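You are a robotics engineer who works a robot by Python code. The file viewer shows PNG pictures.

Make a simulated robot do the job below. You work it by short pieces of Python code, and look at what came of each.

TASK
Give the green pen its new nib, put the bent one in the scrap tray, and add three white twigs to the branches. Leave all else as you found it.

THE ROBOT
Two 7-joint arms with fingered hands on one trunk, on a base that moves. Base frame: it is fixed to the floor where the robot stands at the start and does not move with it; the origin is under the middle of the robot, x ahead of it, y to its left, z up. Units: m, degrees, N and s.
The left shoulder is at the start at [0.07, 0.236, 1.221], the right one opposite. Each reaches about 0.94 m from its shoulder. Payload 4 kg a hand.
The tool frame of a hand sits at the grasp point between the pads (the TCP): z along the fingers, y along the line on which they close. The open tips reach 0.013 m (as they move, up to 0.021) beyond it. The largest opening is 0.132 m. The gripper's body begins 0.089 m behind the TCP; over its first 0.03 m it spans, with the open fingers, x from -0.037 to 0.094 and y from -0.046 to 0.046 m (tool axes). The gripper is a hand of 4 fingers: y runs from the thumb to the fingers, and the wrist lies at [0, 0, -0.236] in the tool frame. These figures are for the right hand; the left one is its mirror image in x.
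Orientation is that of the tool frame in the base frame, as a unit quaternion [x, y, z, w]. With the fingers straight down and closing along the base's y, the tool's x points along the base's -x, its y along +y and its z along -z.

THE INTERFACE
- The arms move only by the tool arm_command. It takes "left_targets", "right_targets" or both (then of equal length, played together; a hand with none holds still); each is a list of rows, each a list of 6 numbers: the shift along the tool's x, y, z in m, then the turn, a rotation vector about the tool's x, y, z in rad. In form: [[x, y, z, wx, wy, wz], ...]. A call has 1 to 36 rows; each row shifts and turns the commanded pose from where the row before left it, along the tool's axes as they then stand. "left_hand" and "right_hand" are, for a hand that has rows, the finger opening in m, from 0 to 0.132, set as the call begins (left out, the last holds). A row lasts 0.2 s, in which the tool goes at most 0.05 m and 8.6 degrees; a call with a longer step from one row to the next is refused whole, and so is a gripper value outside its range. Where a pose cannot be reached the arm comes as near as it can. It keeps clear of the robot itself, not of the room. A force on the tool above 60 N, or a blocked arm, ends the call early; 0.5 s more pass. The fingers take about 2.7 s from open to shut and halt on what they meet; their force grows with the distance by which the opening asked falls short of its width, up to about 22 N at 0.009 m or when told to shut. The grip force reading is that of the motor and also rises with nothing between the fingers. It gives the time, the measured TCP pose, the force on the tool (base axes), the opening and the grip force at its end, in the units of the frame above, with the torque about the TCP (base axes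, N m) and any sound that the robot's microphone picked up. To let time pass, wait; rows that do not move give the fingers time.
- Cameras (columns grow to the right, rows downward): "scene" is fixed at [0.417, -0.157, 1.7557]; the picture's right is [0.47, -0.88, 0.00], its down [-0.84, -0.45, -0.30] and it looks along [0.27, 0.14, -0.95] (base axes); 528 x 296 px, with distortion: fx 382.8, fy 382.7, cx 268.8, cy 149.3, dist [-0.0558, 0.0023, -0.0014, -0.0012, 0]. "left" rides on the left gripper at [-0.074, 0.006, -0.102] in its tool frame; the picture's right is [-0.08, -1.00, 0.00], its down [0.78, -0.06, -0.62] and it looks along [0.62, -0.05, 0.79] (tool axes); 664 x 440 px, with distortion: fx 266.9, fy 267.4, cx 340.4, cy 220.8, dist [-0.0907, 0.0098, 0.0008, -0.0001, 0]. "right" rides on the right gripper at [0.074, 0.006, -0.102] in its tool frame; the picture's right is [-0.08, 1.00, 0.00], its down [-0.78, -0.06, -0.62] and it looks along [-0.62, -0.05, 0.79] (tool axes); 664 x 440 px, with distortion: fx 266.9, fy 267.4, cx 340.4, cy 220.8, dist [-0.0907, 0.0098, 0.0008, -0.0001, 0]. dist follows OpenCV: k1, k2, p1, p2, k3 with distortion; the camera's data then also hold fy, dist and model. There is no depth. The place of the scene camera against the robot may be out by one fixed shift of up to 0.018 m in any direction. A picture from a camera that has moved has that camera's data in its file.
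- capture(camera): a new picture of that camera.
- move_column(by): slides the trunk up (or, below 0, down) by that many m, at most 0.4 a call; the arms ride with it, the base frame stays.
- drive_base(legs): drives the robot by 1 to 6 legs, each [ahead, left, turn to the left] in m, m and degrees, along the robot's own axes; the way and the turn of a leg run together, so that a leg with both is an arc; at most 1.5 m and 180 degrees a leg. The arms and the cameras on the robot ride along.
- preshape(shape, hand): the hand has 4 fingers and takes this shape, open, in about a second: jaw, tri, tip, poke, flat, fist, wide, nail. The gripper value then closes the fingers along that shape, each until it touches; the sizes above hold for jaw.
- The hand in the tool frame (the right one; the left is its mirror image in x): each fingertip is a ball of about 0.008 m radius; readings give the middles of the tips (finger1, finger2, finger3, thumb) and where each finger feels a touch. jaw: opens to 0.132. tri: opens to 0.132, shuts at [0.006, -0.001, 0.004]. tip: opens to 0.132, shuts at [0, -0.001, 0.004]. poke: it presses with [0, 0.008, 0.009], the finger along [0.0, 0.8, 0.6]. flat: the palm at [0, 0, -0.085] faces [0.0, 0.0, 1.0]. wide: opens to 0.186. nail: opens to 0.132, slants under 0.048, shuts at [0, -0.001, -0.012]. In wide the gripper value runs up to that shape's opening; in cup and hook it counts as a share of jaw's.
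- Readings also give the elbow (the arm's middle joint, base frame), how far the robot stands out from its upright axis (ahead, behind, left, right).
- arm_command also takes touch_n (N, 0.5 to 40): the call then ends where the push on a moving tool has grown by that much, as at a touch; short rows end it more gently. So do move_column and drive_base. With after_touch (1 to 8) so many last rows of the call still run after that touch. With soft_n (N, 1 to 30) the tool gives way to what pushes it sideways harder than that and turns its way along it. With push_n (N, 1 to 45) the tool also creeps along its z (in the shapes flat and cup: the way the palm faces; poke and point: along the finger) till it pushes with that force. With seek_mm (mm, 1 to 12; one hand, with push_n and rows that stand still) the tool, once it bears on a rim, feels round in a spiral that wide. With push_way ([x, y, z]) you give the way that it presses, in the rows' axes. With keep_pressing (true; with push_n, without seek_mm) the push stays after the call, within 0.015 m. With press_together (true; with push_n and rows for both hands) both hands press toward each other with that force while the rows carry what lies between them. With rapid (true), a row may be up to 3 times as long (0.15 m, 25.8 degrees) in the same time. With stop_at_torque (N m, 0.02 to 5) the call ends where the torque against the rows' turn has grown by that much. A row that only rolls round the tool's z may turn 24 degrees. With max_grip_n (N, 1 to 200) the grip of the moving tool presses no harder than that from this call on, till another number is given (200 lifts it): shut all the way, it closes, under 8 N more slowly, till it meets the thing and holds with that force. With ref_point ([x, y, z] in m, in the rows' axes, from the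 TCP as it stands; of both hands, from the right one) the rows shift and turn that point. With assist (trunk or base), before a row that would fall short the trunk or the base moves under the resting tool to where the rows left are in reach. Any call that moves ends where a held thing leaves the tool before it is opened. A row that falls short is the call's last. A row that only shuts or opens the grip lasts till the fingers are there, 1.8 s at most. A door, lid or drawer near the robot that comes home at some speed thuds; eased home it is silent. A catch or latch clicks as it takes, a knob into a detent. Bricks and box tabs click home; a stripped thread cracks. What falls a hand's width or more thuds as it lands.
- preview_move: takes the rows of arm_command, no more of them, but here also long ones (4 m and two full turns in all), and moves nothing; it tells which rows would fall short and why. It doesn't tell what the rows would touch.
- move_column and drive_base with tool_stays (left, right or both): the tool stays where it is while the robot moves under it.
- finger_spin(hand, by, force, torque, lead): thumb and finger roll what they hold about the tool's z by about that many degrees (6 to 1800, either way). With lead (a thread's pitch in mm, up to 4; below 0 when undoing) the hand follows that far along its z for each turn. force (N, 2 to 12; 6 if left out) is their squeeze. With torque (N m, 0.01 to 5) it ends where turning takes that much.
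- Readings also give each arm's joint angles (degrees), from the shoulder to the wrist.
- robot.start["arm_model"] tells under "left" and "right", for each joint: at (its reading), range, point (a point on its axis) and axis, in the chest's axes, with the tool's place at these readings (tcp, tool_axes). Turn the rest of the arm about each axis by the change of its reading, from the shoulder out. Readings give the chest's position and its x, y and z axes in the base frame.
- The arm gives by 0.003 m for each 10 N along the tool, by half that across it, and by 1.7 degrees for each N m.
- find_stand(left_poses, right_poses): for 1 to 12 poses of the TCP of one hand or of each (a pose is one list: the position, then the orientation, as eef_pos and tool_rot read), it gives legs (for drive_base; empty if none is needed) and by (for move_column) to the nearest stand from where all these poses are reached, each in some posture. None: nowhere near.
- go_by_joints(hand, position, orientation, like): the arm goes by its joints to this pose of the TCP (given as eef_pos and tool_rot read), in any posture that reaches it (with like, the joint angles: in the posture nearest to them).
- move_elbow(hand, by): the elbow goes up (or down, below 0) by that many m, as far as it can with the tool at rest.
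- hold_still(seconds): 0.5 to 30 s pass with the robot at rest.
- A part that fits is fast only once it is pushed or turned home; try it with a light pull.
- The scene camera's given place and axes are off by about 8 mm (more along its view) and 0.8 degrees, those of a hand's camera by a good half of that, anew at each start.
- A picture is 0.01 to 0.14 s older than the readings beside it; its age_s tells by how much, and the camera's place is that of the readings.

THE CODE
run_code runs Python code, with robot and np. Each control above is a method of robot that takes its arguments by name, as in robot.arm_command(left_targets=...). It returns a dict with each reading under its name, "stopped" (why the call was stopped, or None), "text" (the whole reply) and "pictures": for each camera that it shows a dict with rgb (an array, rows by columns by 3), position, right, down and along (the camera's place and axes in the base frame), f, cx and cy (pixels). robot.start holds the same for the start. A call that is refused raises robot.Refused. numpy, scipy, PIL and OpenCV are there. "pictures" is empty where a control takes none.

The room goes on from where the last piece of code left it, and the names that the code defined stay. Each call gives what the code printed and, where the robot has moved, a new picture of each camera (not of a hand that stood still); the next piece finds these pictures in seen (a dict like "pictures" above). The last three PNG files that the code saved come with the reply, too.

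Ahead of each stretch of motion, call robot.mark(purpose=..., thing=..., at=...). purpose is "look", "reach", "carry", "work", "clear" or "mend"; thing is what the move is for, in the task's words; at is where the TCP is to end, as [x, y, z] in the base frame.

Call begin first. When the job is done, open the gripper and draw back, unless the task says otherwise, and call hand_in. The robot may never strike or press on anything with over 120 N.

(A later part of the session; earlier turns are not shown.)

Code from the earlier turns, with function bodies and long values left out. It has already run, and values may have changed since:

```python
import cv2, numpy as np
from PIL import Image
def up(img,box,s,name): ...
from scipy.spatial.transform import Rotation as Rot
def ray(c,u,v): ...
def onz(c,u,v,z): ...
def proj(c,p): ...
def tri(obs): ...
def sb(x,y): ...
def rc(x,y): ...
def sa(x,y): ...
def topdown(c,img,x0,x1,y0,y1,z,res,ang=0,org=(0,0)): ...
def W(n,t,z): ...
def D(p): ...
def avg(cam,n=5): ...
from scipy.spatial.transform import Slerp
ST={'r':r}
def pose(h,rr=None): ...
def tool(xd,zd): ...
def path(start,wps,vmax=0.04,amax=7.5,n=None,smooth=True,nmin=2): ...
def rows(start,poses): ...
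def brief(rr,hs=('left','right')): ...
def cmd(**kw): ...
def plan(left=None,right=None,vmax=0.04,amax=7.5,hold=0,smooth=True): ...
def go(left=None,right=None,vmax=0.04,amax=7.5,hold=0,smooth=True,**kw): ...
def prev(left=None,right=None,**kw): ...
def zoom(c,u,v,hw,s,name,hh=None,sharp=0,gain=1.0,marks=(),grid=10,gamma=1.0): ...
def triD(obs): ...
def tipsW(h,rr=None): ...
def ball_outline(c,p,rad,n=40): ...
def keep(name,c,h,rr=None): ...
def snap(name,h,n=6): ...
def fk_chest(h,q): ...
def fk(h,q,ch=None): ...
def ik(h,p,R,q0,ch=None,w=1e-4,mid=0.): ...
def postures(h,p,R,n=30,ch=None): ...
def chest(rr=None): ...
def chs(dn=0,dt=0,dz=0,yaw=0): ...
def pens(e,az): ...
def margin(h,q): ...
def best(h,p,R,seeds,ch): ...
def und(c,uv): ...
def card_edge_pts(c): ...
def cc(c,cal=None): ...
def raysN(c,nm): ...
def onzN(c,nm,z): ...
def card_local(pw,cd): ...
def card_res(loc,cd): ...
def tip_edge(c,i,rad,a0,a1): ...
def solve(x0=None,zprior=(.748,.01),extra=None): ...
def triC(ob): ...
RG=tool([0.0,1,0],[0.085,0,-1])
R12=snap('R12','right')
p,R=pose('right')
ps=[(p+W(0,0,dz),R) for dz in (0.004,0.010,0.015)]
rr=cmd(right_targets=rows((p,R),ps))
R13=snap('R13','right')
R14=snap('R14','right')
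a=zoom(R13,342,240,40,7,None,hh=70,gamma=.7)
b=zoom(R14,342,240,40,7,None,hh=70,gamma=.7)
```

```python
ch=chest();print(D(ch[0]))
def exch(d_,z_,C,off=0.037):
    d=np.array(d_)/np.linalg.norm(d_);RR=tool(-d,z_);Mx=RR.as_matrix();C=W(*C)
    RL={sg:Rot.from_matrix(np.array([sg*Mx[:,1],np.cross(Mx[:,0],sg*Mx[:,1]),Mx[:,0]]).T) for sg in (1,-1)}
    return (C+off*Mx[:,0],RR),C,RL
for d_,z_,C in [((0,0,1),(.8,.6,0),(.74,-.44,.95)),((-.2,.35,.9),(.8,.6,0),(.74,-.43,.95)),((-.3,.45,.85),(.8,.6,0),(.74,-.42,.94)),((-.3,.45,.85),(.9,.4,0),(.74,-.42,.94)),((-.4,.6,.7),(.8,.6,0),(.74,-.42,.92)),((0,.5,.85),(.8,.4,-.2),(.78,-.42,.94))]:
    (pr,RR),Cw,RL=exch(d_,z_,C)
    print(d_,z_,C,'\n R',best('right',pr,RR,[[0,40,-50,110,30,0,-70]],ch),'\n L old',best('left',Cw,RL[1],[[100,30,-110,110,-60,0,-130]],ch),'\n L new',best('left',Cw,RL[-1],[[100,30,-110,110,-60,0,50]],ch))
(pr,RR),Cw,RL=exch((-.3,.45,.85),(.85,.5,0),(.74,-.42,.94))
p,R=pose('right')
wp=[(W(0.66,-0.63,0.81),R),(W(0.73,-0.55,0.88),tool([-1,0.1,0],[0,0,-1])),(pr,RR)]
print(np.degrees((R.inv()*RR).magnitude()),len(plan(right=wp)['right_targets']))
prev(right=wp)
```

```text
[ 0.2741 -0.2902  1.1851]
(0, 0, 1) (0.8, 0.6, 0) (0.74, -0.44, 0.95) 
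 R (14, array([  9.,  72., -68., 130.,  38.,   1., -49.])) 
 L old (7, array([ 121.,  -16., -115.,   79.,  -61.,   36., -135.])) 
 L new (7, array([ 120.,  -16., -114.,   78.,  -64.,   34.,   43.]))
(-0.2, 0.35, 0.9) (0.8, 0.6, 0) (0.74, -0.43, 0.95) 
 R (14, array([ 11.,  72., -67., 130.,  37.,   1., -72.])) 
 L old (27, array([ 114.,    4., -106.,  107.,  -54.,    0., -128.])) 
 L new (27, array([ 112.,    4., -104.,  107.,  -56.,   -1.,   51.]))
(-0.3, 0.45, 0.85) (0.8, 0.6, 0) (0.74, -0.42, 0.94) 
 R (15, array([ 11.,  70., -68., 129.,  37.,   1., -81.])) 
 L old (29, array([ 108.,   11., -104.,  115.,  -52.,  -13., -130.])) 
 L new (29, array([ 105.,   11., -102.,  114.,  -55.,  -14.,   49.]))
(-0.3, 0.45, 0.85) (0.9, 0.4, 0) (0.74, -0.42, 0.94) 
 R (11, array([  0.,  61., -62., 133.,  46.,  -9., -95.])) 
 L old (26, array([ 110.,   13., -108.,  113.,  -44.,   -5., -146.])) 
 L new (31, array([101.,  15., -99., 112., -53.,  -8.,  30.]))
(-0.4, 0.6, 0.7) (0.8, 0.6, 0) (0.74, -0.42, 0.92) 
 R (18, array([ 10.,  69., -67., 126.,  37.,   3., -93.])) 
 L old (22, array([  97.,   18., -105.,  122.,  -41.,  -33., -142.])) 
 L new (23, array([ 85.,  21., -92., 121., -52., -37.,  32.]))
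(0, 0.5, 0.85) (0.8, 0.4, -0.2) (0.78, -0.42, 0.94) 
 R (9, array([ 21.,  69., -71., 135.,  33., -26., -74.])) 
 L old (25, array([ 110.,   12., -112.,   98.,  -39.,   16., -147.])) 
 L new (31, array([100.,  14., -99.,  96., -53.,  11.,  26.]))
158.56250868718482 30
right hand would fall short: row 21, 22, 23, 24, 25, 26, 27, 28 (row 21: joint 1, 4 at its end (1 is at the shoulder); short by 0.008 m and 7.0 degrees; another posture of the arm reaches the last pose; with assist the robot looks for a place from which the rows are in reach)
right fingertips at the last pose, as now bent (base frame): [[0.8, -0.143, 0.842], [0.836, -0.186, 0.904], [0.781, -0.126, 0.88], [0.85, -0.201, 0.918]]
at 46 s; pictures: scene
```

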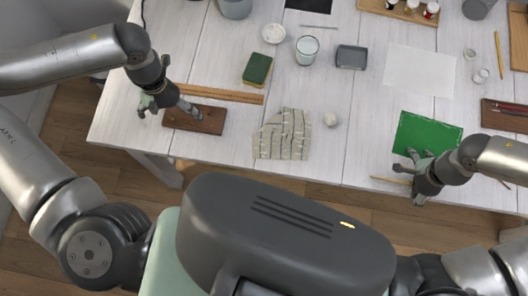

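```python
(pr,RR),Cw,RL=exch((-.3,.45,.85),(.8,.6,0),(.75,-.44,.95))
p,R=pose('right')
for mid in [(0.68,-0.66,0.84),(0.74,-0.66,0.87)]:
    Rm=Slerp([0,1],Rot.concatenate([R,RR]))(0.2)
    wp=[(W(0.645,-0.635,0.79),R),(W(*mid),Rm),(pr,RR)]
    prev(right=wp)
qa,_=ik('right',W(0.67,-0.63,0.83),R,np.array(ST['r']['right_joint angles']))
qb,_=ik('right',pr,RR,np.array([11,70,-68,129,37,1,-81.]),mid=.01);print(qa.round(),qb.round(),D(pr))
for s in np.linspace(0,1,11):
    a,B,pp=fk('right',qa+(qb-qa)*s);print(round(s,1),D(a),'tail',D(a+B@[.13,0,0]),'nib',D(a+B@[-.055,0,0]),'cam',D(a+B@[.09,0,-.1]),'elbow',D(pp[3]).round(2))
```

```text
right hand would fall short: row 8, 9, 10, 11, 12, 13, 14, 15, 20, 21, 22, 23, 24 (row 8: joint 1, 4 at its end (1 is at the shoulder); short by 0.007 m and 4.0 degrees; another posture of the arm reaches the last pose; with assist the robot looks for a place from which the rows are in reach)
right fingertips at the last pose, as now bent (base frame): [[0.812, -0.164, 0.852], [0.853, -0.202, 0.914], [0.791, -0.149, 0.89], [0.869, -0.216, 0.927]]
right hand would fall short: row 12, 13, 17, 18, 19, 20, 21, 22, 23, 24 (row 12: joint 1, 4 at its end (1 is at the shoulder); short by 0.012 m and 7.0 degrees; another posture of the arm reaches the last pose; with assist the robot looks for a place from which the rows are in reach)
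right fingertips at the last pose, as now bent (base frame): [[0.812, -0.164, 0.851], [0.853, -0.202, 0.914], [0.791, -0.149, 0.89], [0.869, -0.216, 0.927]]
[-44. 123.  21. 130. -52.  -3. 149.] [ 12.  74. -67. 128.  36.   2. -77.] [ 0.7619 -0.4559  0.9188]
0.0 [ 0.67 -0.63  0.83] tail [ 0.6702 -0.5     0.8301] nib [ 0.6699 -0.685   0.83  ] cam [ 0.6615 -0.5401  0.9297] elbow [ 0.5  -0.81  1.31]
0.1 [ 0.6729 -0.6232  0.8231] tail [ 0.6374 -0.4986  0.8345] nib [ 0.6879 -0.6759  0.8183] cam [ 0.6342 -0.55    0.9292] elbow [ 0.47 -0.83  1.3 ]
0.2 [ 0.6793 -0.6112  0.8195] tail [ 0.6102 -0.5019  0.8335] nib [ 0.7085 -0.6574  0.8136] cam [ 0.6099 -0.5612  0.9234] elbow [ 0.44 -0.84  1.28]
0.3 [ 0.6888 -0.5952  0.8199] tail [ 0.5926 -0.5079  0.8236] nib [ 0.7295 -0.6321  0.8182] cam [ 0.5918 -0.572   0.9101] elbow [ 0.42 -0.85  1.26]
0.4 [ 0.7007 -0.5765  0.8245] tail [ 0.5886 -0.5135  0.8054] nib [ 0.7481 -0.6032  0.8326] cam [ 0.5831 -0.5802  0.8898] elbow [ 0.4  -0.86  1.24]
0.5 [ 0.7138 -0.5563  0.8333] tail [ 0.6008 -0.5166  0.7828] nib [ 0.7617 -0.5731  0.8547] cam [ 0.5862 -0.5839  0.8656] elbow [ 0.38 -0.87  1.21]
0.6 [ 0.7271 -0.5355  0.846 ] tail [ 0.6294 -0.5164  0.7625] nib [ 0.7684 -0.5435  0.8814] cam [ 0.6012 -0.5827  0.8425] elbow [ 0.37 -0.87  1.18]
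0.7 [ 0.7393 -0.5147  0.8619] tail [ 0.6708 -0.5138  0.7514] nib [ 0.7684 -0.5151  0.9086] cam [ 0.626  -0.5775  0.8258] elbow [ 0.36 -0.87  1.15]
0.8 [ 0.7497 -0.4944  0.8799] tail [ 0.7188 -0.511   0.7547] nib [ 0.7627 -0.4873  0.9329] cam [ 0.6562 -0.5699  0.8195] elbow [ 0.36 -0.87  1.12]
0.9 [ 0.7573 -0.4747  0.8992] tail [ 0.7656 -0.51    0.7743] nib [ 0.7538 -0.4598  0.952 ] cam [ 0.6863 -0.5619  0.8254] elbow [ 0.37 -0.86  1.09]
1.0 [ 0.7619 -0.4559  0.9188] tail [ 0.8037 -0.5116  0.809 ] nib [ 0.7442 -0.4323  0.9652] cam [ 0.7109 -0.5545  0.8428] elbow [ 0.38 -0.85  1.07]
at 46 s; pictures: scene
```

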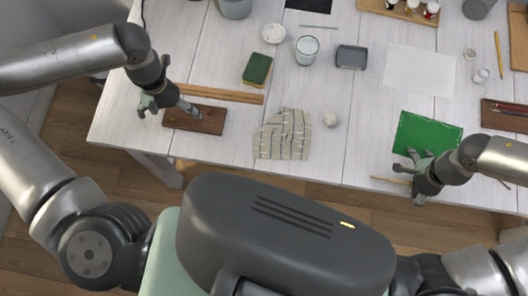

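```python
(pr,RR),Cw,RL=exch((-.3,.45,.85),(.8,.6,0),(.76,-.44,.96))
p,R=pose('right')
R1_=Rot.from_euler('z',20,degrees=True)*R
mid=W(0.70,-0.61,0.895)
qa,_=ik('right',mid,R1_,np.array(ST['r']['right_joint angles']))
qb,_=ik('right',pr,RR,np.array([11,70,-68,129,37,1,-81.]),mid=.01);print(qa.round(),qb.round())
zs=[]
for s in np.linspace(0,1,11):
    a,B,pp=fk('right',qa+(qb-qa)*s);zs.append((a+B@[.13,0,0])[2])
print(np.round(zs,3))
wp=[(p+W(0.005,0,0.03),R),(mid,R1_)]
pv=robot.preview_move(**plan(right=wp,vmax=0.025));print(pv['text'])
if 'every row' in pv['text']:
    robot.mark(purpose='carry',thing='green pen',at=list(pr))
    rr=go(right=wp,vmax=0.025)
    if rr['stopped'] is None and rr['right_finger_gap']>0.004:
        ST['r']=robot.go_by_joints(hand='right',position=[float(x) for x in pr],orientation=[float(x) for x in RR.as_quat()],like=[float(x) for x in qb]);brief(ST['r'],['right'])
        R15=snap('R15','right');zoom(R15,342,240,50,7,'a.png',hh=70,gamma=.7)
```

```text
[-37. 127.  25. 128. -54.   9. 132.] [ 14.  74. -66. 128.  34.   0. -75.]
[0.895 0.892 0.88  0.86  0.834 0.808 0.787 0.776 0.778 0.793 0.819]
every row is in reach
right fingertips at the last pose, as now bent (base frame): [[0.911, -0.291, 0.906], [0.862, -0.358, 0.907], [0.94, -0.326, 0.906], [0.842, -0.374, 0.907]]
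t 48.3 stopped: None
right D [ 0.7005 -0.6093  0.8955] x [-0.338  0.941  0.005] z [ 0.08   0.034 -0.996] F [ 0.64 -0.63 -0.1 ] tq [0.04, 0.0, -0.02] gap 0.0068 gf 2.2 q [-35.6, 126.9, 24.1, 129.1, -54.4, 8.9, 132.8]
  > right_touch: [-, [-0.0023, 0.004, -0.0045], -, [-0.0043, -0.0085, -0.0054]]
  > right joints allow a turn about the tool's z of: [40.0, -310.0]
Traceback (most recent call last):
  File "code33", line 18, in <module>
    ST['r']=robot.go_by_joints(hand='right',position=[float(x) for x in pr],orientation=[float(x) for x in RR.as_quat()],like=[float(x) for x in qb]);brief(ST['r'],['right'])
            ~~~~~~~~~~~~~~~~~~^^^^^^^^^^^^^^^^^^^^^^^^^^^^^^^^^^^^^^^^^^^^^^^^^^^^^^^^^^^^^^^^^^^^^^^^^^^^^^^^^^^^^^^^^^^^^^^^^^^^^^^^^^^^^^^^^^^^^^^
Refused: it found no way there; nothing moved
at 48 s; pictures: scene, right
```

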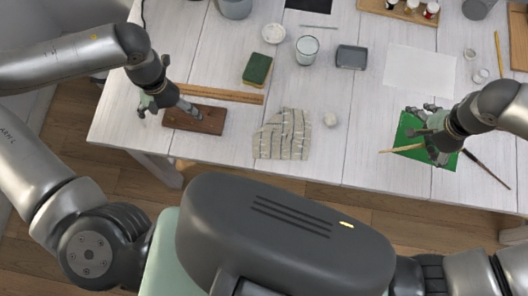

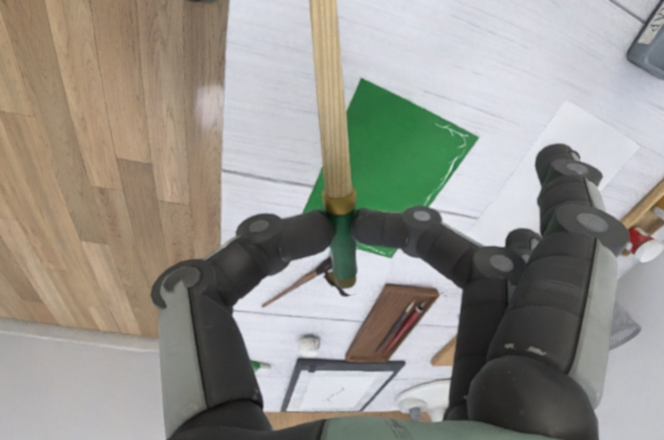

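```python
R15=snap('R15','right')
a=zoom(R14,342,240,40,7,None,hh=70,gamma=.7);b=zoom(R15,342,240,40,7,None,hh=70,gamma=.7)
Image.fromarray(np.hstack([a,b])).save('a.png')
for d_,z_,C in [((-.3,.45,.85),(.8,.6,0),(.76,-.44,.96)),((-.3,.45,.85),(.8,.6,0),(.80,-.44,.95)),((0,.5,.85),(.6,.6,-.35),(.80,-.42,.95)),((0,.7,.7),(.5,.6,-.6),(.80,-.42,.93))]:
    (pr,RR),Cw,RL=exch(d_,z_,C)
    print(d_,z_,C,'\n R',best('right',pr,RR,[[0,40,-50,110,30,0,-70],[-30,120,20,120,0,0,0]],ch),'\n L old',best('left',Cw,RL[1],[[100,30,-110,110,-60,0,-130]],ch),'\n L new',best('left',Cw,RL[-1],[[100,30,-110,110,-60,0,50]],ch))
    prev(right=[(pr,RR)])
```

```text
zoom None px = 302 + X/7, 170 + Y/7
zoom None px = 302 + X/7, 170 + Y/7
(-0.3, 0.45, 0.85) (0.8, 0.6, 0) (0.76, -0.44, 0.96) 
 R (16, array([ 14.,  74., -66., 128.,  35.,   0., -75.])) 
 L old (31, array([ 111.,    8., -104.,  109.,  -51.,   -9., -131.])) 
 L new (29, array([ 108.,    9., -101.,  109.,  -55.,  -10.,   47.]))
right hand would fall short: row 6, 7, 8, 9, 10, 11, 12, 13, 14, 15, 16, 17, 18, 19, 20, 21 (row 6: joint 4 at its end (1 is at the shoulder); short by 0.003 m and 3.0 degrees; another posture of the arm reaches the last pose; with assist the robot looks for a place from which the rows are in reach)
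right fingertips at the last pose, as now bent (base frame): [[0.821, -0.162, 0.86], [0.862, -0.2, 0.923], [0.8, -0.147, 0.899], [0.878, -0.214, 0.936]]
(-0.3, 0.45, 0.85) (0.8, 0.6, 0) (0.8, -0.44, 0.95) 
 R (22, array([ 17.,  69., -62., 122.,  29.,   1., -72.])) 
 L old (31, array([ 109.,    8., -107.,  102.,  -48.,   -6., -137.])) 
 L new (29, array([ 104.,    9., -100.,  101.,  -55.,   -9.,   39.]))
right hand would fall short: row 7, 8, 9, 10, 11, 12, 13, 14, 15, 16 (row 7: joint 4 at its end (1 is at the shoulder); short by 0.004 m and 3.0 degrees; another posture of the arm reaches the last pose; with assist the robot looks for a place from which the rows are in reach)
right fingertips at the last pose, as now bent (base frame): [[0.859, -0.149, 0.85], [0.899, -0.187, 0.913], [0.838, -0.135, 0.889], [0.916, -0.201, 0.926]]
(0, 0.5, 0.85) (0.6, 0.6, -0.35) (0.8, -0.42, 0.95) 
 R (16, array([ -3.,  47.,  -3., 128., -43., -15., -54.])) 
 L old (35, array([ 106.,   12., -106.,   91.,  -46.,   19., -133.])) 
 L new (31, array([101.,  13., -99.,  90., -53.,  16.,  43.]))
right hand would fall short: row 10, 11 (row 10: joint 1, 4 at its end (1 is at the shoulder); short by 0.011 m and 7.0 degrees; another posture of the arm reaches the last pose; with assist the robot looks for a place from which the rows are in reach)
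right fingertips at the last pose, as now bent (base frame): [[0.818, -0.157, 0.869], [0.883, -0.177, 0.918], [0.81, -0.135, 0.908], [0.904, -0.186, 0.927]]
(0, 0.7, 0.7) (0.5, 0.6, -0.6) (0.8, -0.42, 0.93) 
 R (18, array([ 33.,  68., -41., 126., -42., -11., -41.])) 
 L old (41, array([  93.,   23., -100.,   96.,  -37.,   13., -131.])) 
 L new (37, array([ 85.,  23., -88.,  95., -47.,   9.,  43.]))
every row is in reach
right fingertips at the last pose, as now bent (base frame): [[0.819, -0.189, 0.857], [0.886, -0.185, 0.907], [0.808, -0.158, 0.889], [0.908, -0.188, 0.917]]
at 48 s; pictures: scene, a.png
```

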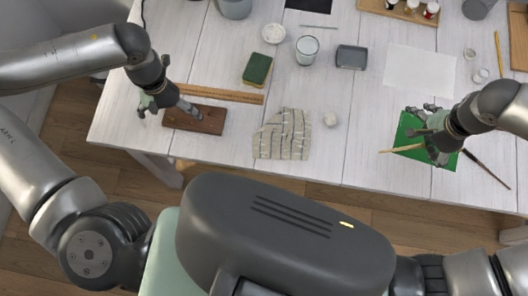

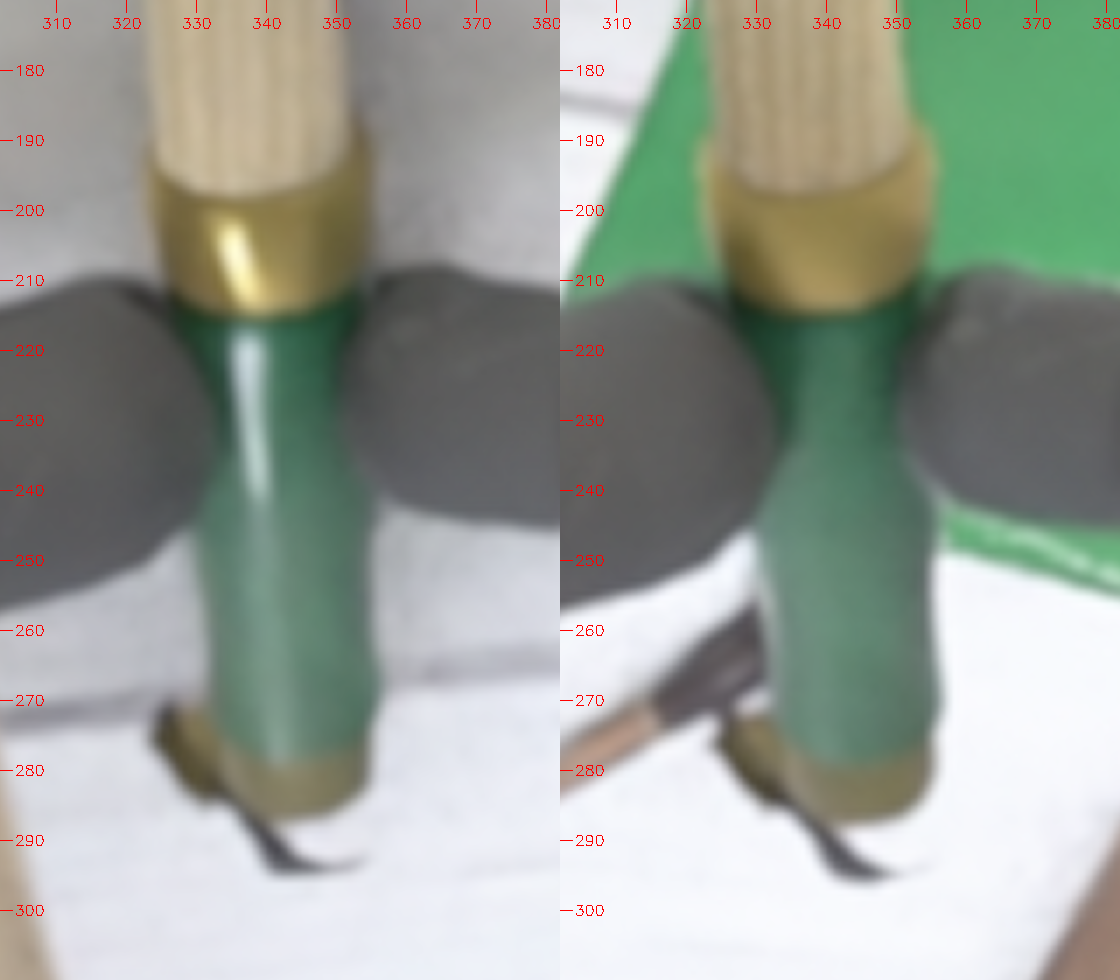

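```python
(pr,RR),Cw,RL=exch((0,.7,.7),(.5,.6,-.6),(.80,-.43,.92))
Cc=pr+RR.apply([-0.037,-0.003,-0.006])
pl=Cc-RL[1].apply([0,0,0.025])
ST['r']=robot.preshape(shape='nail',hand='left')
lw=[(W(0.74,-0.12,0.92),Slerp([0,1],Rot.concatenate([pose('left')[1],RL[1]]))(0.35)),(pl,RL[1])]
a=plan(left=lw,right=[(pr,RR)],amax=8.2)
print(len(a['left_targets']))
pv=robot.preview_move(**a);print(pv['text'])
if 'every row' in pv['text']:
    robot.mark(purpose='reach',thing='bent nib',at=list(pl))
    rr=cmd(**a,left_hand=0.03);brief(rr)
    R16=snap('R16','right');L3=snap('L3','left')
    Cc=pose('right')[0]+pose('right')[1].apply([-0.037,-0.003,-0.006])
    zoom(R16,345,270,90,5,'a.png',hh=110,gamma=.7,grid=20)
    u=proj(cc(L3),Cc);print(u);zoom(L3,*u,70,7,'b.png',gamma=.7,marks=[u],grid=20)
```

```text
21
every row is in reach
left fingertips at the last pose, as now bent (base frame): [[0.939, -0.068, 0.896], [0.912, -0.097, 0.894], [0.896, -0.064, 0.88], [0.868, -0.207, 0.986]]
right fingertips at the last pose, as now bent (base frame): [[0.822, -0.199, 0.846], [0.889, -0.195, 0.896], [0.81, -0.168, 0.878], [0.911, -0.198, 0.906]]
t 54.4 stopped: None
left D [ 0.8    -0.4154  0.9424] x [-0.861  0.363 -0.358] z [-0.002 -0.705 -0.709] F [-0.57  0.19  0.1 ] tq [0.02, -0.02, 0.01] gap 0.0306 gf 0.0 q [94.7, 23.9, -100.0, 98.1, -37.1, 13.6, -130.1]
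right D [ 0.7993 -0.4558  0.8918] x [ 0.002 -0.708 -0.706] z [ 0.503  0.611 -0.611] F [-0.25  0.19  0.  ] tq [-0.01, -0.02, -0.01] gap 0.0049 gf 5.3 q [-55.7, 118.3, 22.9, 126.7, 1.3, -6.7, -31.0]
  > right_touch: [-, [-0.0029, 0.0035, -0.0038], -, [-0.0041, -0.0087, -0.0047]]
  > left joints allow a turn about the tool's z of: [70.0, -320.0]
  > right joints allow a turn about the tool's z of: [200.0, -150.0]
zoom a.png px = 255 + X/5, 160 + Y/5
[344.3503 181.3243]
zoom b.png px = 274 + X/7, 111 + Y/7
at 54 s; pictures: scene, right, left, a.png, b.png
```

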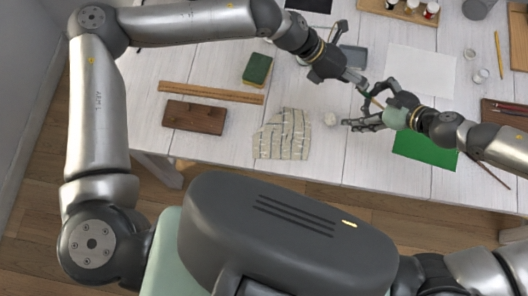

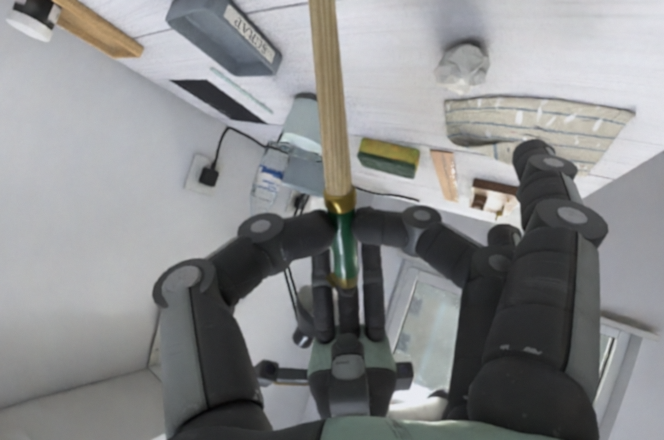

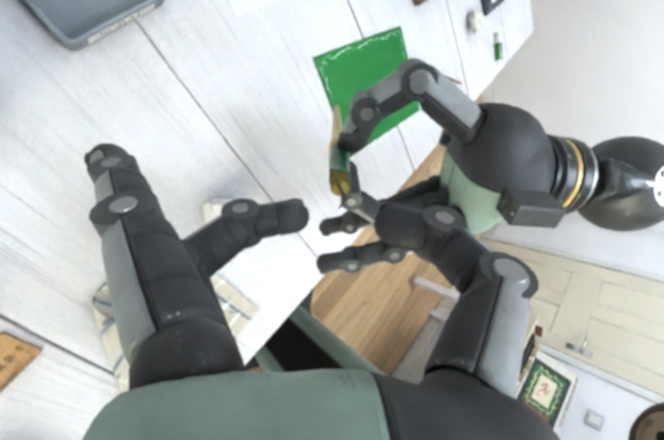

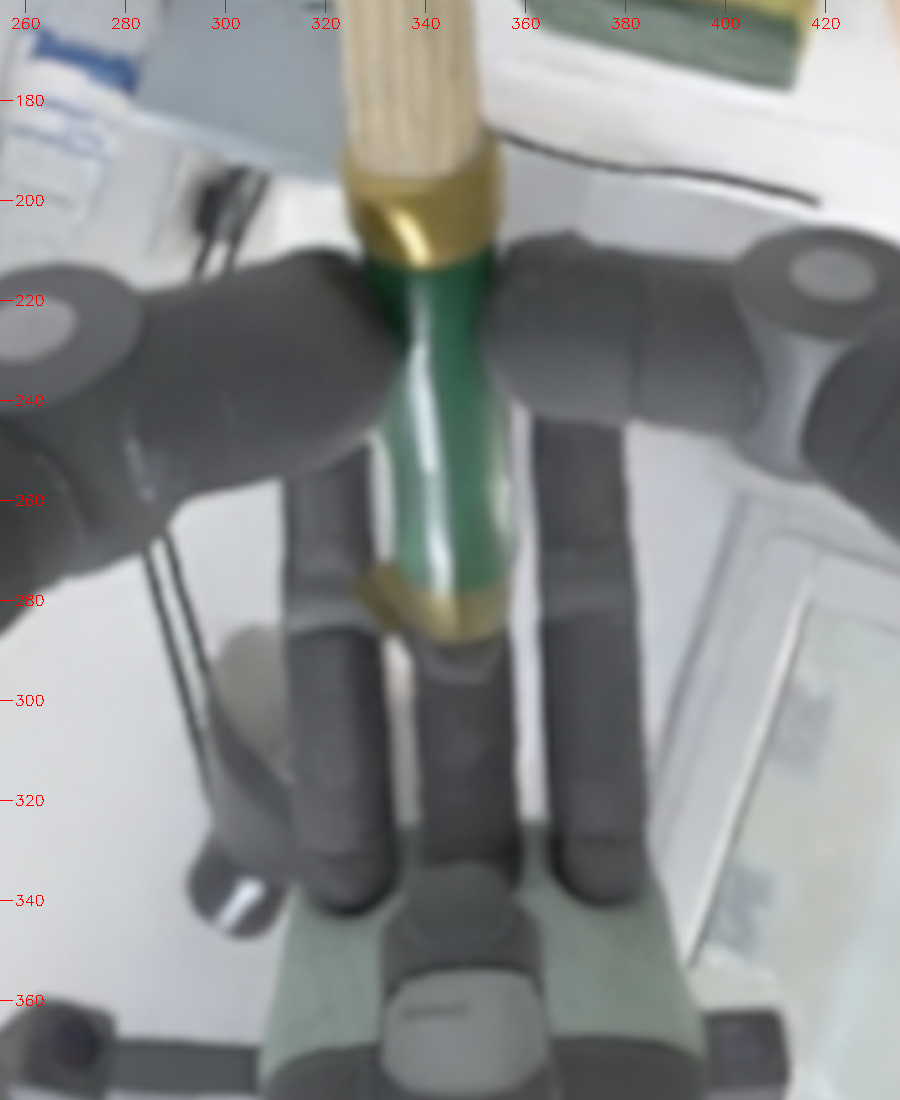

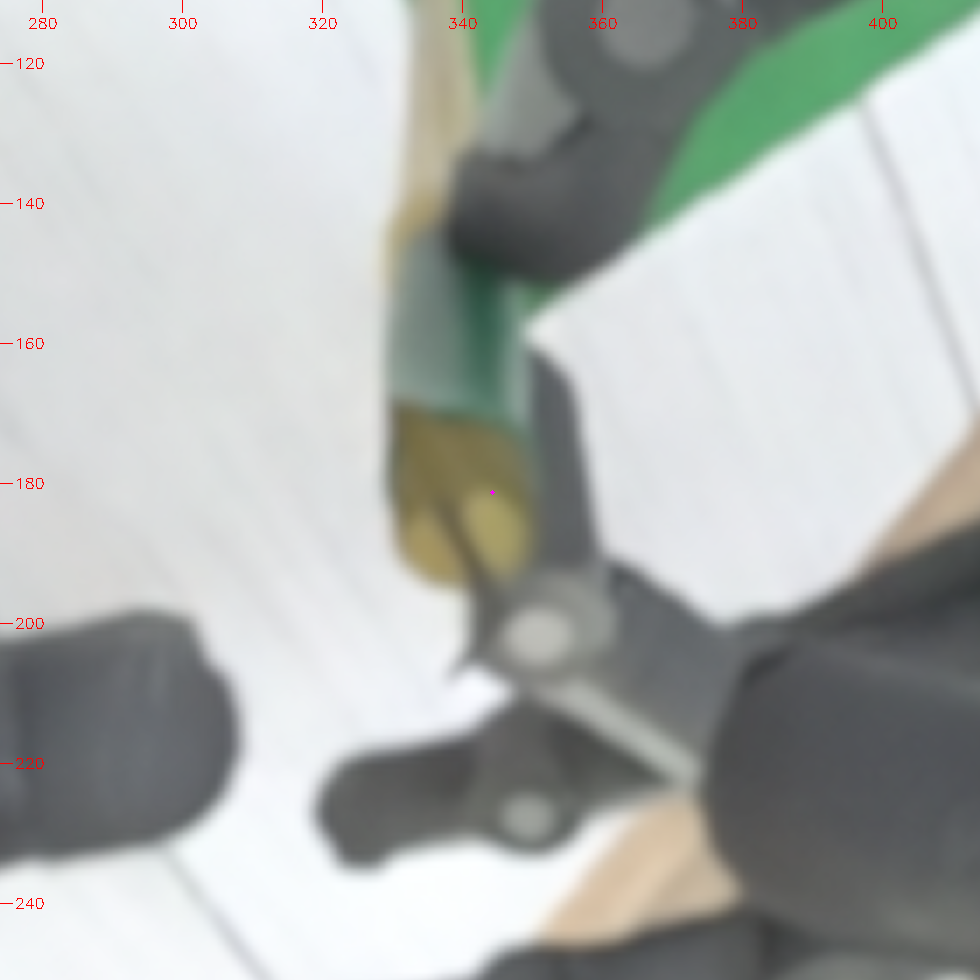

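```python
def inT(h,p,rr=None):
    o,R=pose(h,rr);return R.inv().apply(np.array(p)-o)
def plane(c,a,b):
    o,d1=ray(c,*a);_,d2=ray(c,*b);n=np.cross(d1,d2);return n/np.linalg.norm(n)
pf,e=tri([(cc(R16),346.3,280.7),(cc(L3),340.4,186.1)]);print('front face',inT('right',pf),inT('left',pf),e)
ax=np.cross(plane(cc(R16),(336.6,165),(346,276)),plane(cc(L3),(336.6,115),(340.1,183)));ax/=np.linalg.norm(ax)
if ax@pose('left')[1].apply([0,0,1])<0: ax=-ax
print('axis',pose('right')[1].inv().apply(ax),pose('left')[1].inv().apply(ax))
def circle(p,ax,rad,n=36):
    a=np.cross(ax,[.3,.5,.8]);a/=np.linalg.norm(a);b=np.cross(ax,a);th=np.linspace(0,2*np.pi,n,endpoint=False)
    return p+rad*(np.outer(np.cos(th),a)+np.outer(np.sin(th),b))
def penmarks(c,pf,ax,secs=((0,.0055),(.009,.0055),(.052,.0068),(.059,.0068),(.172,.0025))):
    return np.vstack([proj(cc(c),circle(pf+ax*s,ax,rd)) for s,rd in secs])
print(ST['r']['left_fingertips'])
lt=tipsW('left')
zoom(R16,345,250,50,7,'a.png',hh=75,gamma=.7,marks=penmarks(R16,pf,ax))
zoom(L3,350,175,85,6,'b.png',hh=85,gamma=.7,marks=np.vstack([penmarks(L3,pf,ax),ball_outline(cc(L3),lt[1],.0077),ball_outline(cc(L3),lt[3],.0099)]));
```

```text
front face [-0.046  -0.0047 -0.0037] [-0.0004  0.0022  0.0183] [0.00025348626374960037, 0.0002534862637493006]
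axis [0.9995 0.004  0.0302] [-0.0021  0.0288  0.9996]
[[-0.0231, 0.1008, -0.0106], [0.0, 0.0227, -0.0114], [0.0232, 0.1004, -0.011], [-0.0002, -0.0258, -0.012]]
zoom a.png px = 295 + X/7, 175 + Y/7
zoom b.png px = 265 + X/6, 90 + Y/6
at 54 s; pictures: a.png, b.png
```

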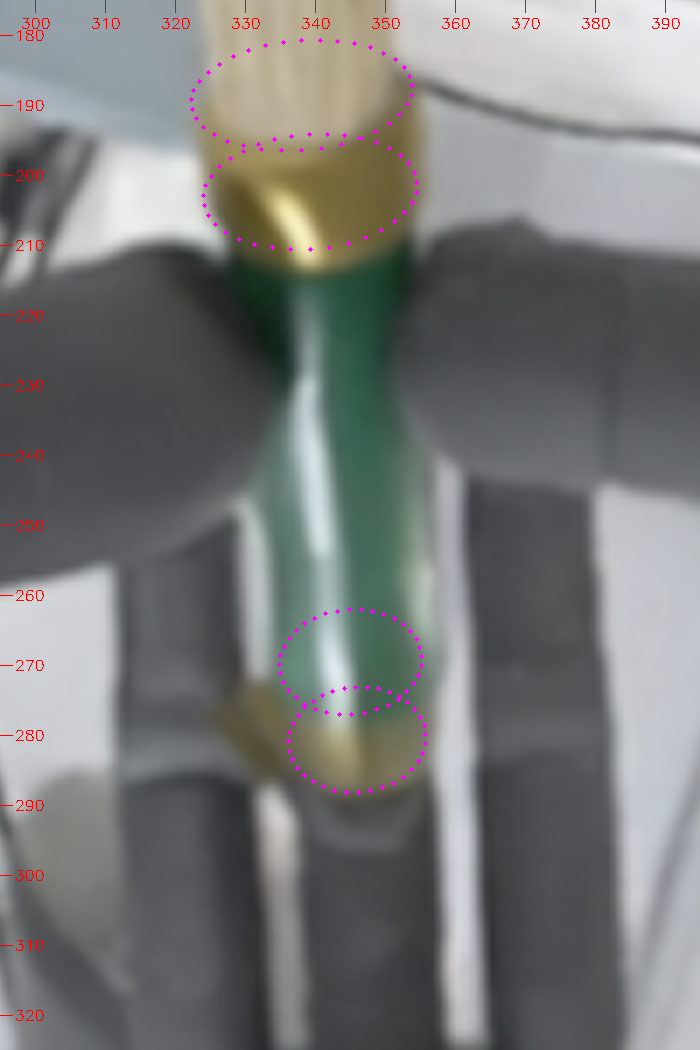

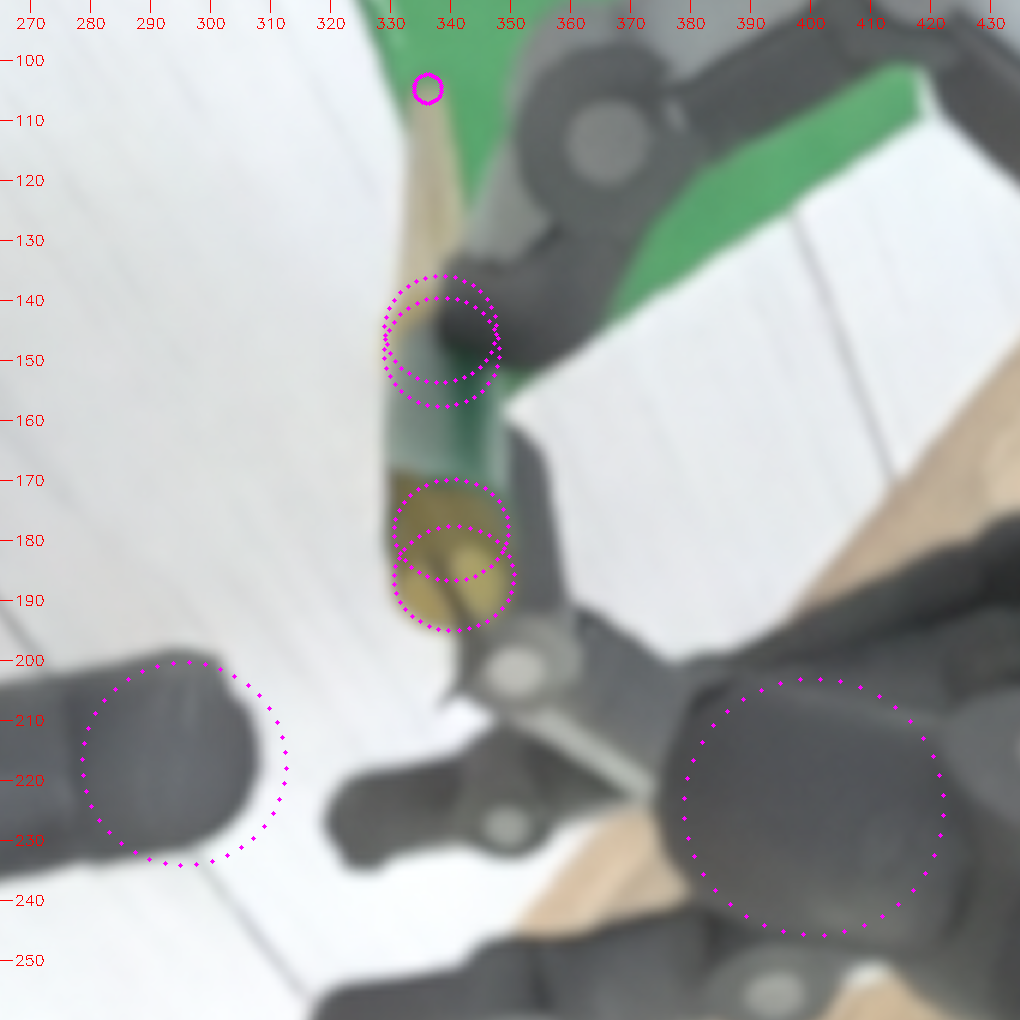

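```python
mk=np.vstack([ball_outline(cc(R16),lt[1],.0077),ball_outline(cc(R16),lt[3],.0099),ball_outline(cc(R16),lt[0],.0077),ball_outline(cc(R16),lt[2],.0077)])
zoom(R16,345,300,70,7,'a.png',hh=85,gamma=.55,marks=mk);
```

```text
zoom a.png px = 275 + X/7, 215 + Y/7
at 54 s; pictures: a.png
```

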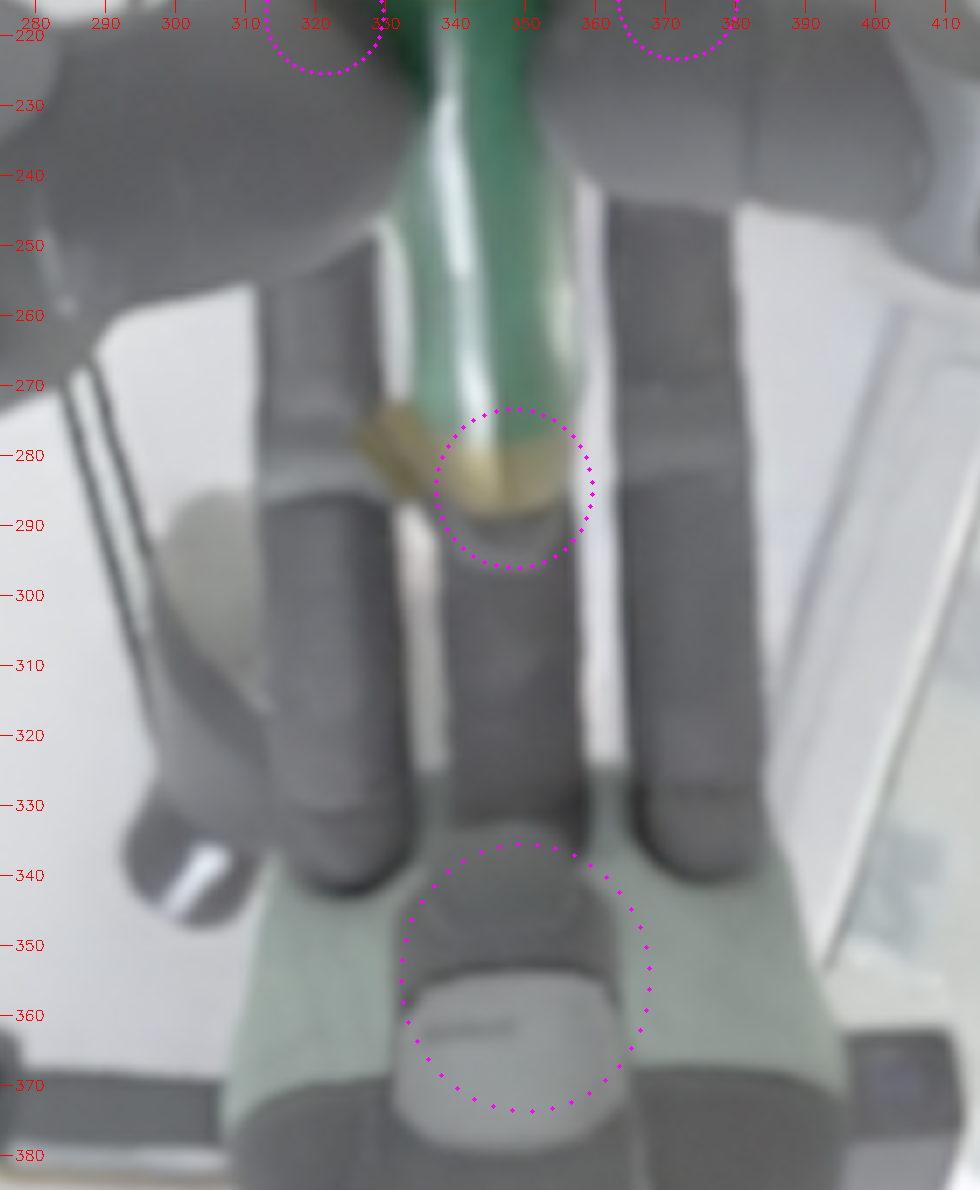

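```python
def rel(h,d,n=1,w=(0,0,0)):
    return [[float(x)/n for x in list(d)+list(w)] for i in range(n)]
robot.mark(purpose='reach',thing='bent nib',at=list(pose('left')[0]+pose('left')[1].apply([0,0,0.034])))
d=np.array([0.0008,0.0007,0.034])
rr=cmd(left_targets=[[float(x) for x in np.r_[d*f,0,0,0]] for f in (.25,.35,.28,.12)],left_hand=0.02);brief(rr)
R17=snap('R17','right');L4=snap('L4','left');print(rr['left_fingertips'])
zoom(R17,345,270,50,8,'a.png',hh=75,gamma=.6,marks=penmarks(R17,pf,ax))
zoom(L4,342,200,60,8,'b.png',hh=60,gamma=.6,marks=penmarks(L4,pf,ax));print(inT('left',pf))
```

```text
t 55.7 stopped: None
left D [ 0.8008 -0.4401  0.9165] x [-0.861  0.363 -0.358] z [-0.002 -0.705 -0.709] F [ 0.12  0.38 -0.4 ] tq [0.01, 0.0, 0.01] gap 0.0189 gf 0.1 q [92.2, 20.1, -101.0, 95.1, -35.6, 11.6, -130.9]
right D [ 0.7993 -0.4558  0.8919] x [ 0.002 -0.708 -0.706] z [ 0.503  0.611 -0.611] F [-0.5  -0.89 -0.2 ] tq [-0.02, -0.01, 0.01] gap 0.0049 gf 4.8 q [-55.6, 118.3, 22.9, 126.7, 1.2, -6.7, -31.0]
  > right_touch: [-, [-0.0031, 0.0039, -0.0039], -, [-0.0045, -0.0094, -0.0033]]
  > left joints allow a turn about the tool's z of: [70.0, -320.0]
[[-0.023, 0.0974, -0.0077], [0.0004, 0.0168, -0.0107], [0.0235, 0.1017, -0.012], [-0.0002, -0.0189, -0.0133]]
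zoom a.png px = 295 + X/8, 195 + Y/8
zoom b.png px = 282 + X/8, 140 + Y/8
[ 0.      0.001  -0.0175]
at 56 s; pictures: scene, left, a.png, b.png
```

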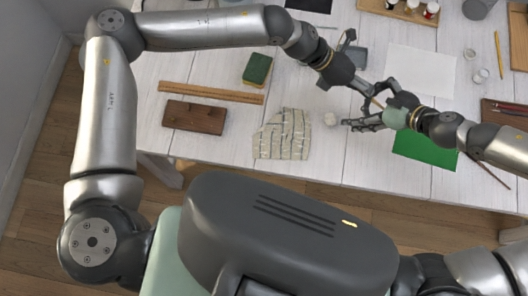

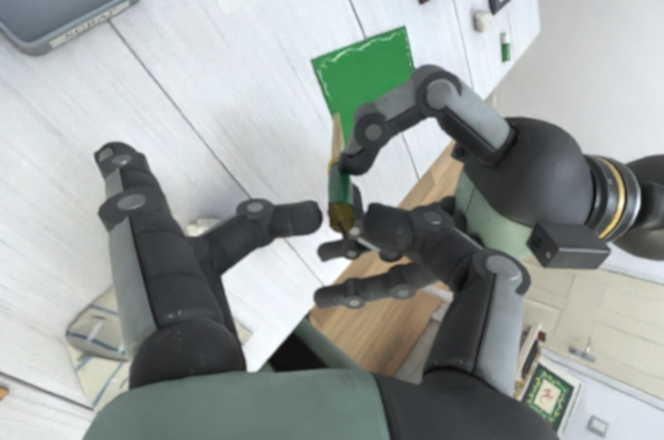

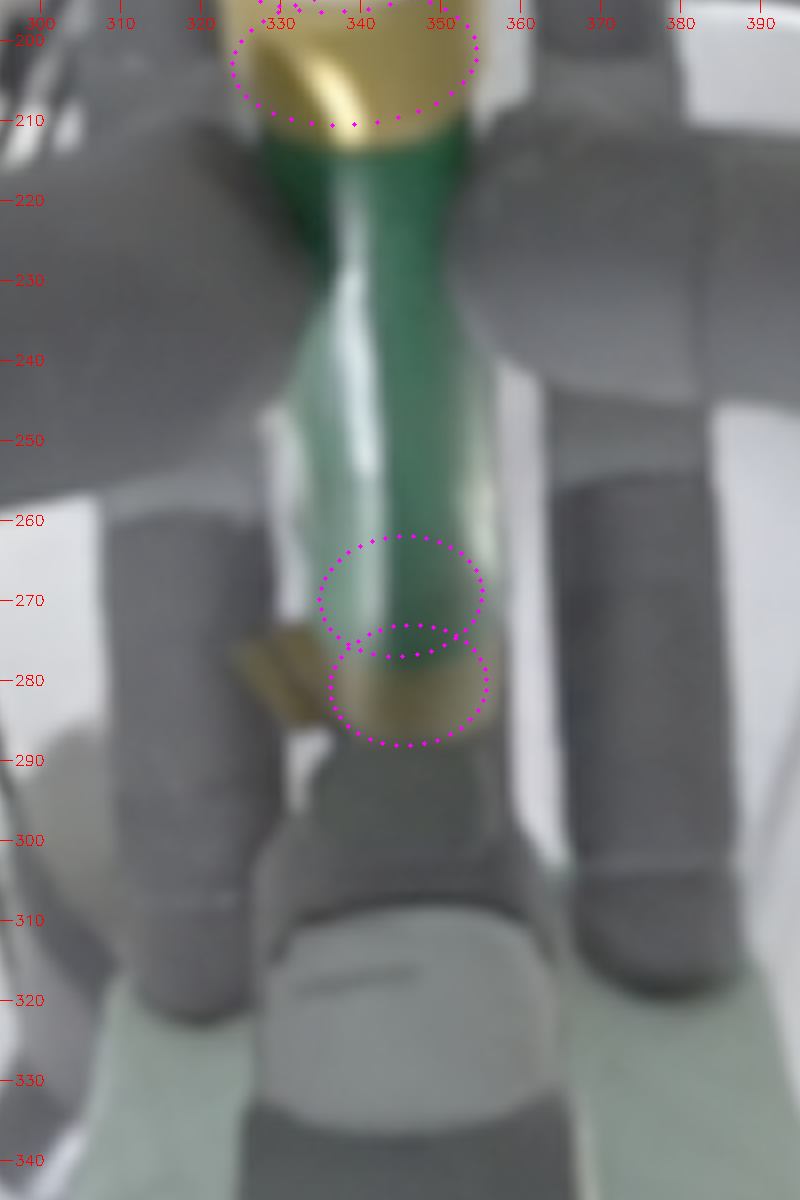

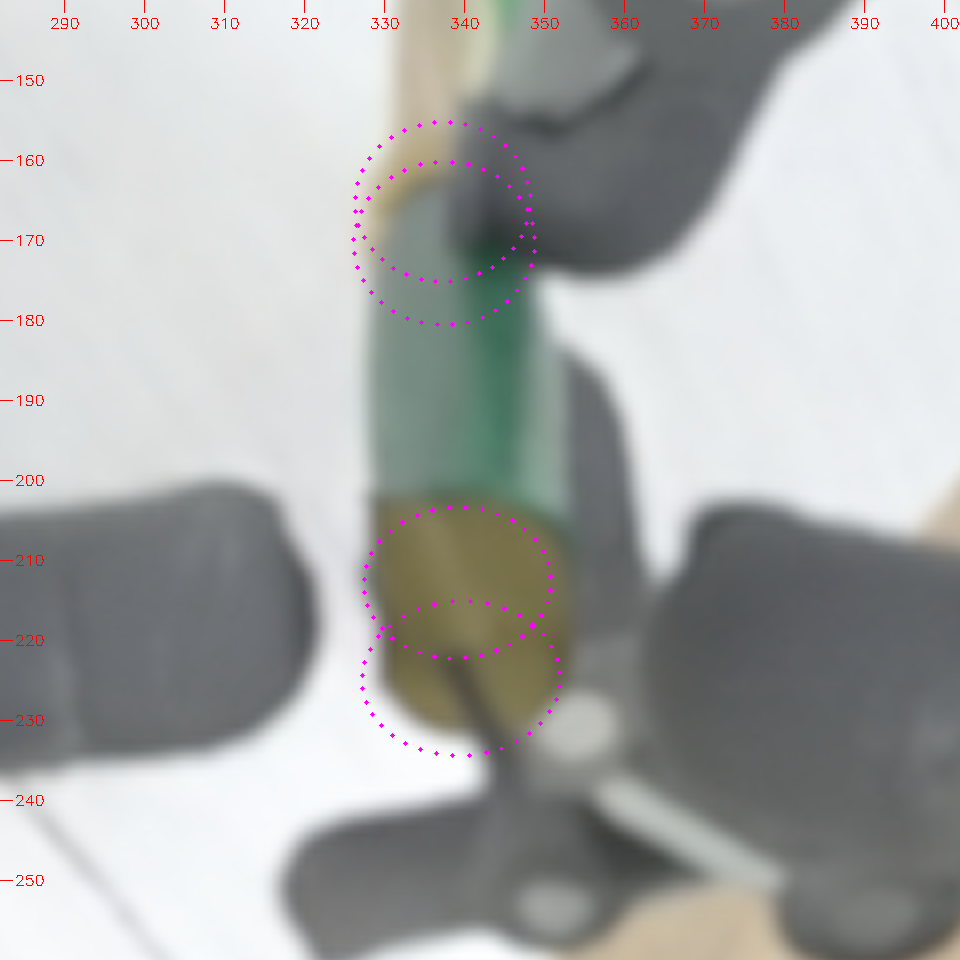

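```python
pf,e=tri([(cc(R17),346.5,280.5),(cc(L4),341.3,222.3)]);print('front face',inT('left',pf),e)
lt=tipsW('left');print('pred in R',proj(cc(R17),lt[[1,3]]),'pred in L',proj(cc(L4),lt[[1,3]]))
for n_,uv in (('finger',(305.5,217.5)),('thumb',(384.5,224))):
    o,d=ray(cc(L4),*uv);o=inT('left',o);d=pose('left')[1].inv().apply(d)
    for x in (-0.001,0): print(n_,o+d*(x-o[0])/d[0])
```

```text
front face [ 0.0001  0.     -0.0158] [0.0004103348825223468, 0.0004103348825226688]
pred in R [[345.6371 251.9508]
 [345.7661 306.6269]] pred in L [[305.674  214.4013]
 [382.768  221.8402]]
finger [-0.001   0.0164 -0.0149]
finger [ 0.      0.0166 -0.0136]
thumb [-0.001  -0.0192 -0.0159]
thumb [ 0.     -0.0196 -0.0146]
at 56 s; pictures: none, as the robot has not moved
```

```python
rr=cmd(left_targets=rel('left',[0,0.0002,0.0018])+[[0.]*6])
print(inT('left',pf))
robot.mark(purpose='reach',thing='bent nib',at=list(pose('left')[0]))
rr=cmd(left_targets=[[0.]*6]*5,left_hand=0.0,max_grip_n=14);brief(rr)
R18=snap('R18','right');L5=snap('L5','left');print(rr['left_fingertips'])
zoom(R18,345,270,50,8,'a.png',hh=75,gamma=.6,marks=penmarks(R18,pf,ax))
zoom(L5,342,200,60,8,'b.png',hh=60,gamma=.6,marks=penmarks(L5,pf,ax));print(inT('left',pf))
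```

```text
[-0.0008  0.0006 -0.0167]
t 58.1 stopped: None
left D [ 0.8003 -0.441   0.9152] x [-0.861  0.363 -0.358] z [-0.002 -0.705 -0.709] F [0.18 0.89 0.5 ] tq [0.0, 0.02, 0.04] gap 0.0071 gf 14.1 q [92.1, 19.9, -101.1, 94.9, -35.5, 11.5, -131.0]
right D [ 0.7991 -0.4563  0.892 ] x [ 0.002 -0.707 -0.707] z [ 0.505  0.612 -0.609] F [-0.94 -0.96 -0.2 ] tq [-0.01, -0.01, -0.01] gap 0.0049 gf 4.7 q [-55.6, 118.2, 22.8, 126.7, 1.2, -6.7, -31.0]
  > left_mean force: [0.38, 0.53, 0.1]
  > left_touch: [-, [0.0017, 0.0057, -0.0055], -, [0.0015, -0.0063, -0.0092]]
  > right_mean force: [-0.33, -0.6, -0.11]
  > right_touch: [-, [-0.0032, 0.0035, -0.0039], -, [-0.0047, -0.0089, -0.0043]]
  > left joints allow a turn about the tool's z of: [70.0, -330.0]
[[-0.0233, 0.0858, -0.0004], [-0.0001, 0.0109, -0.0112], [0.0228, 0.0837, 0.001], [0.0001, -0.0138, -0.0134]]
zoom a.png px = 295 + X/8, 195 + Y/8
zoom b.png px = 282 + X/8, 140 + Y/8
[-0.0005  0.     -0.0174]
at 58 s; pictures: scene, left, a.png, b.png
```

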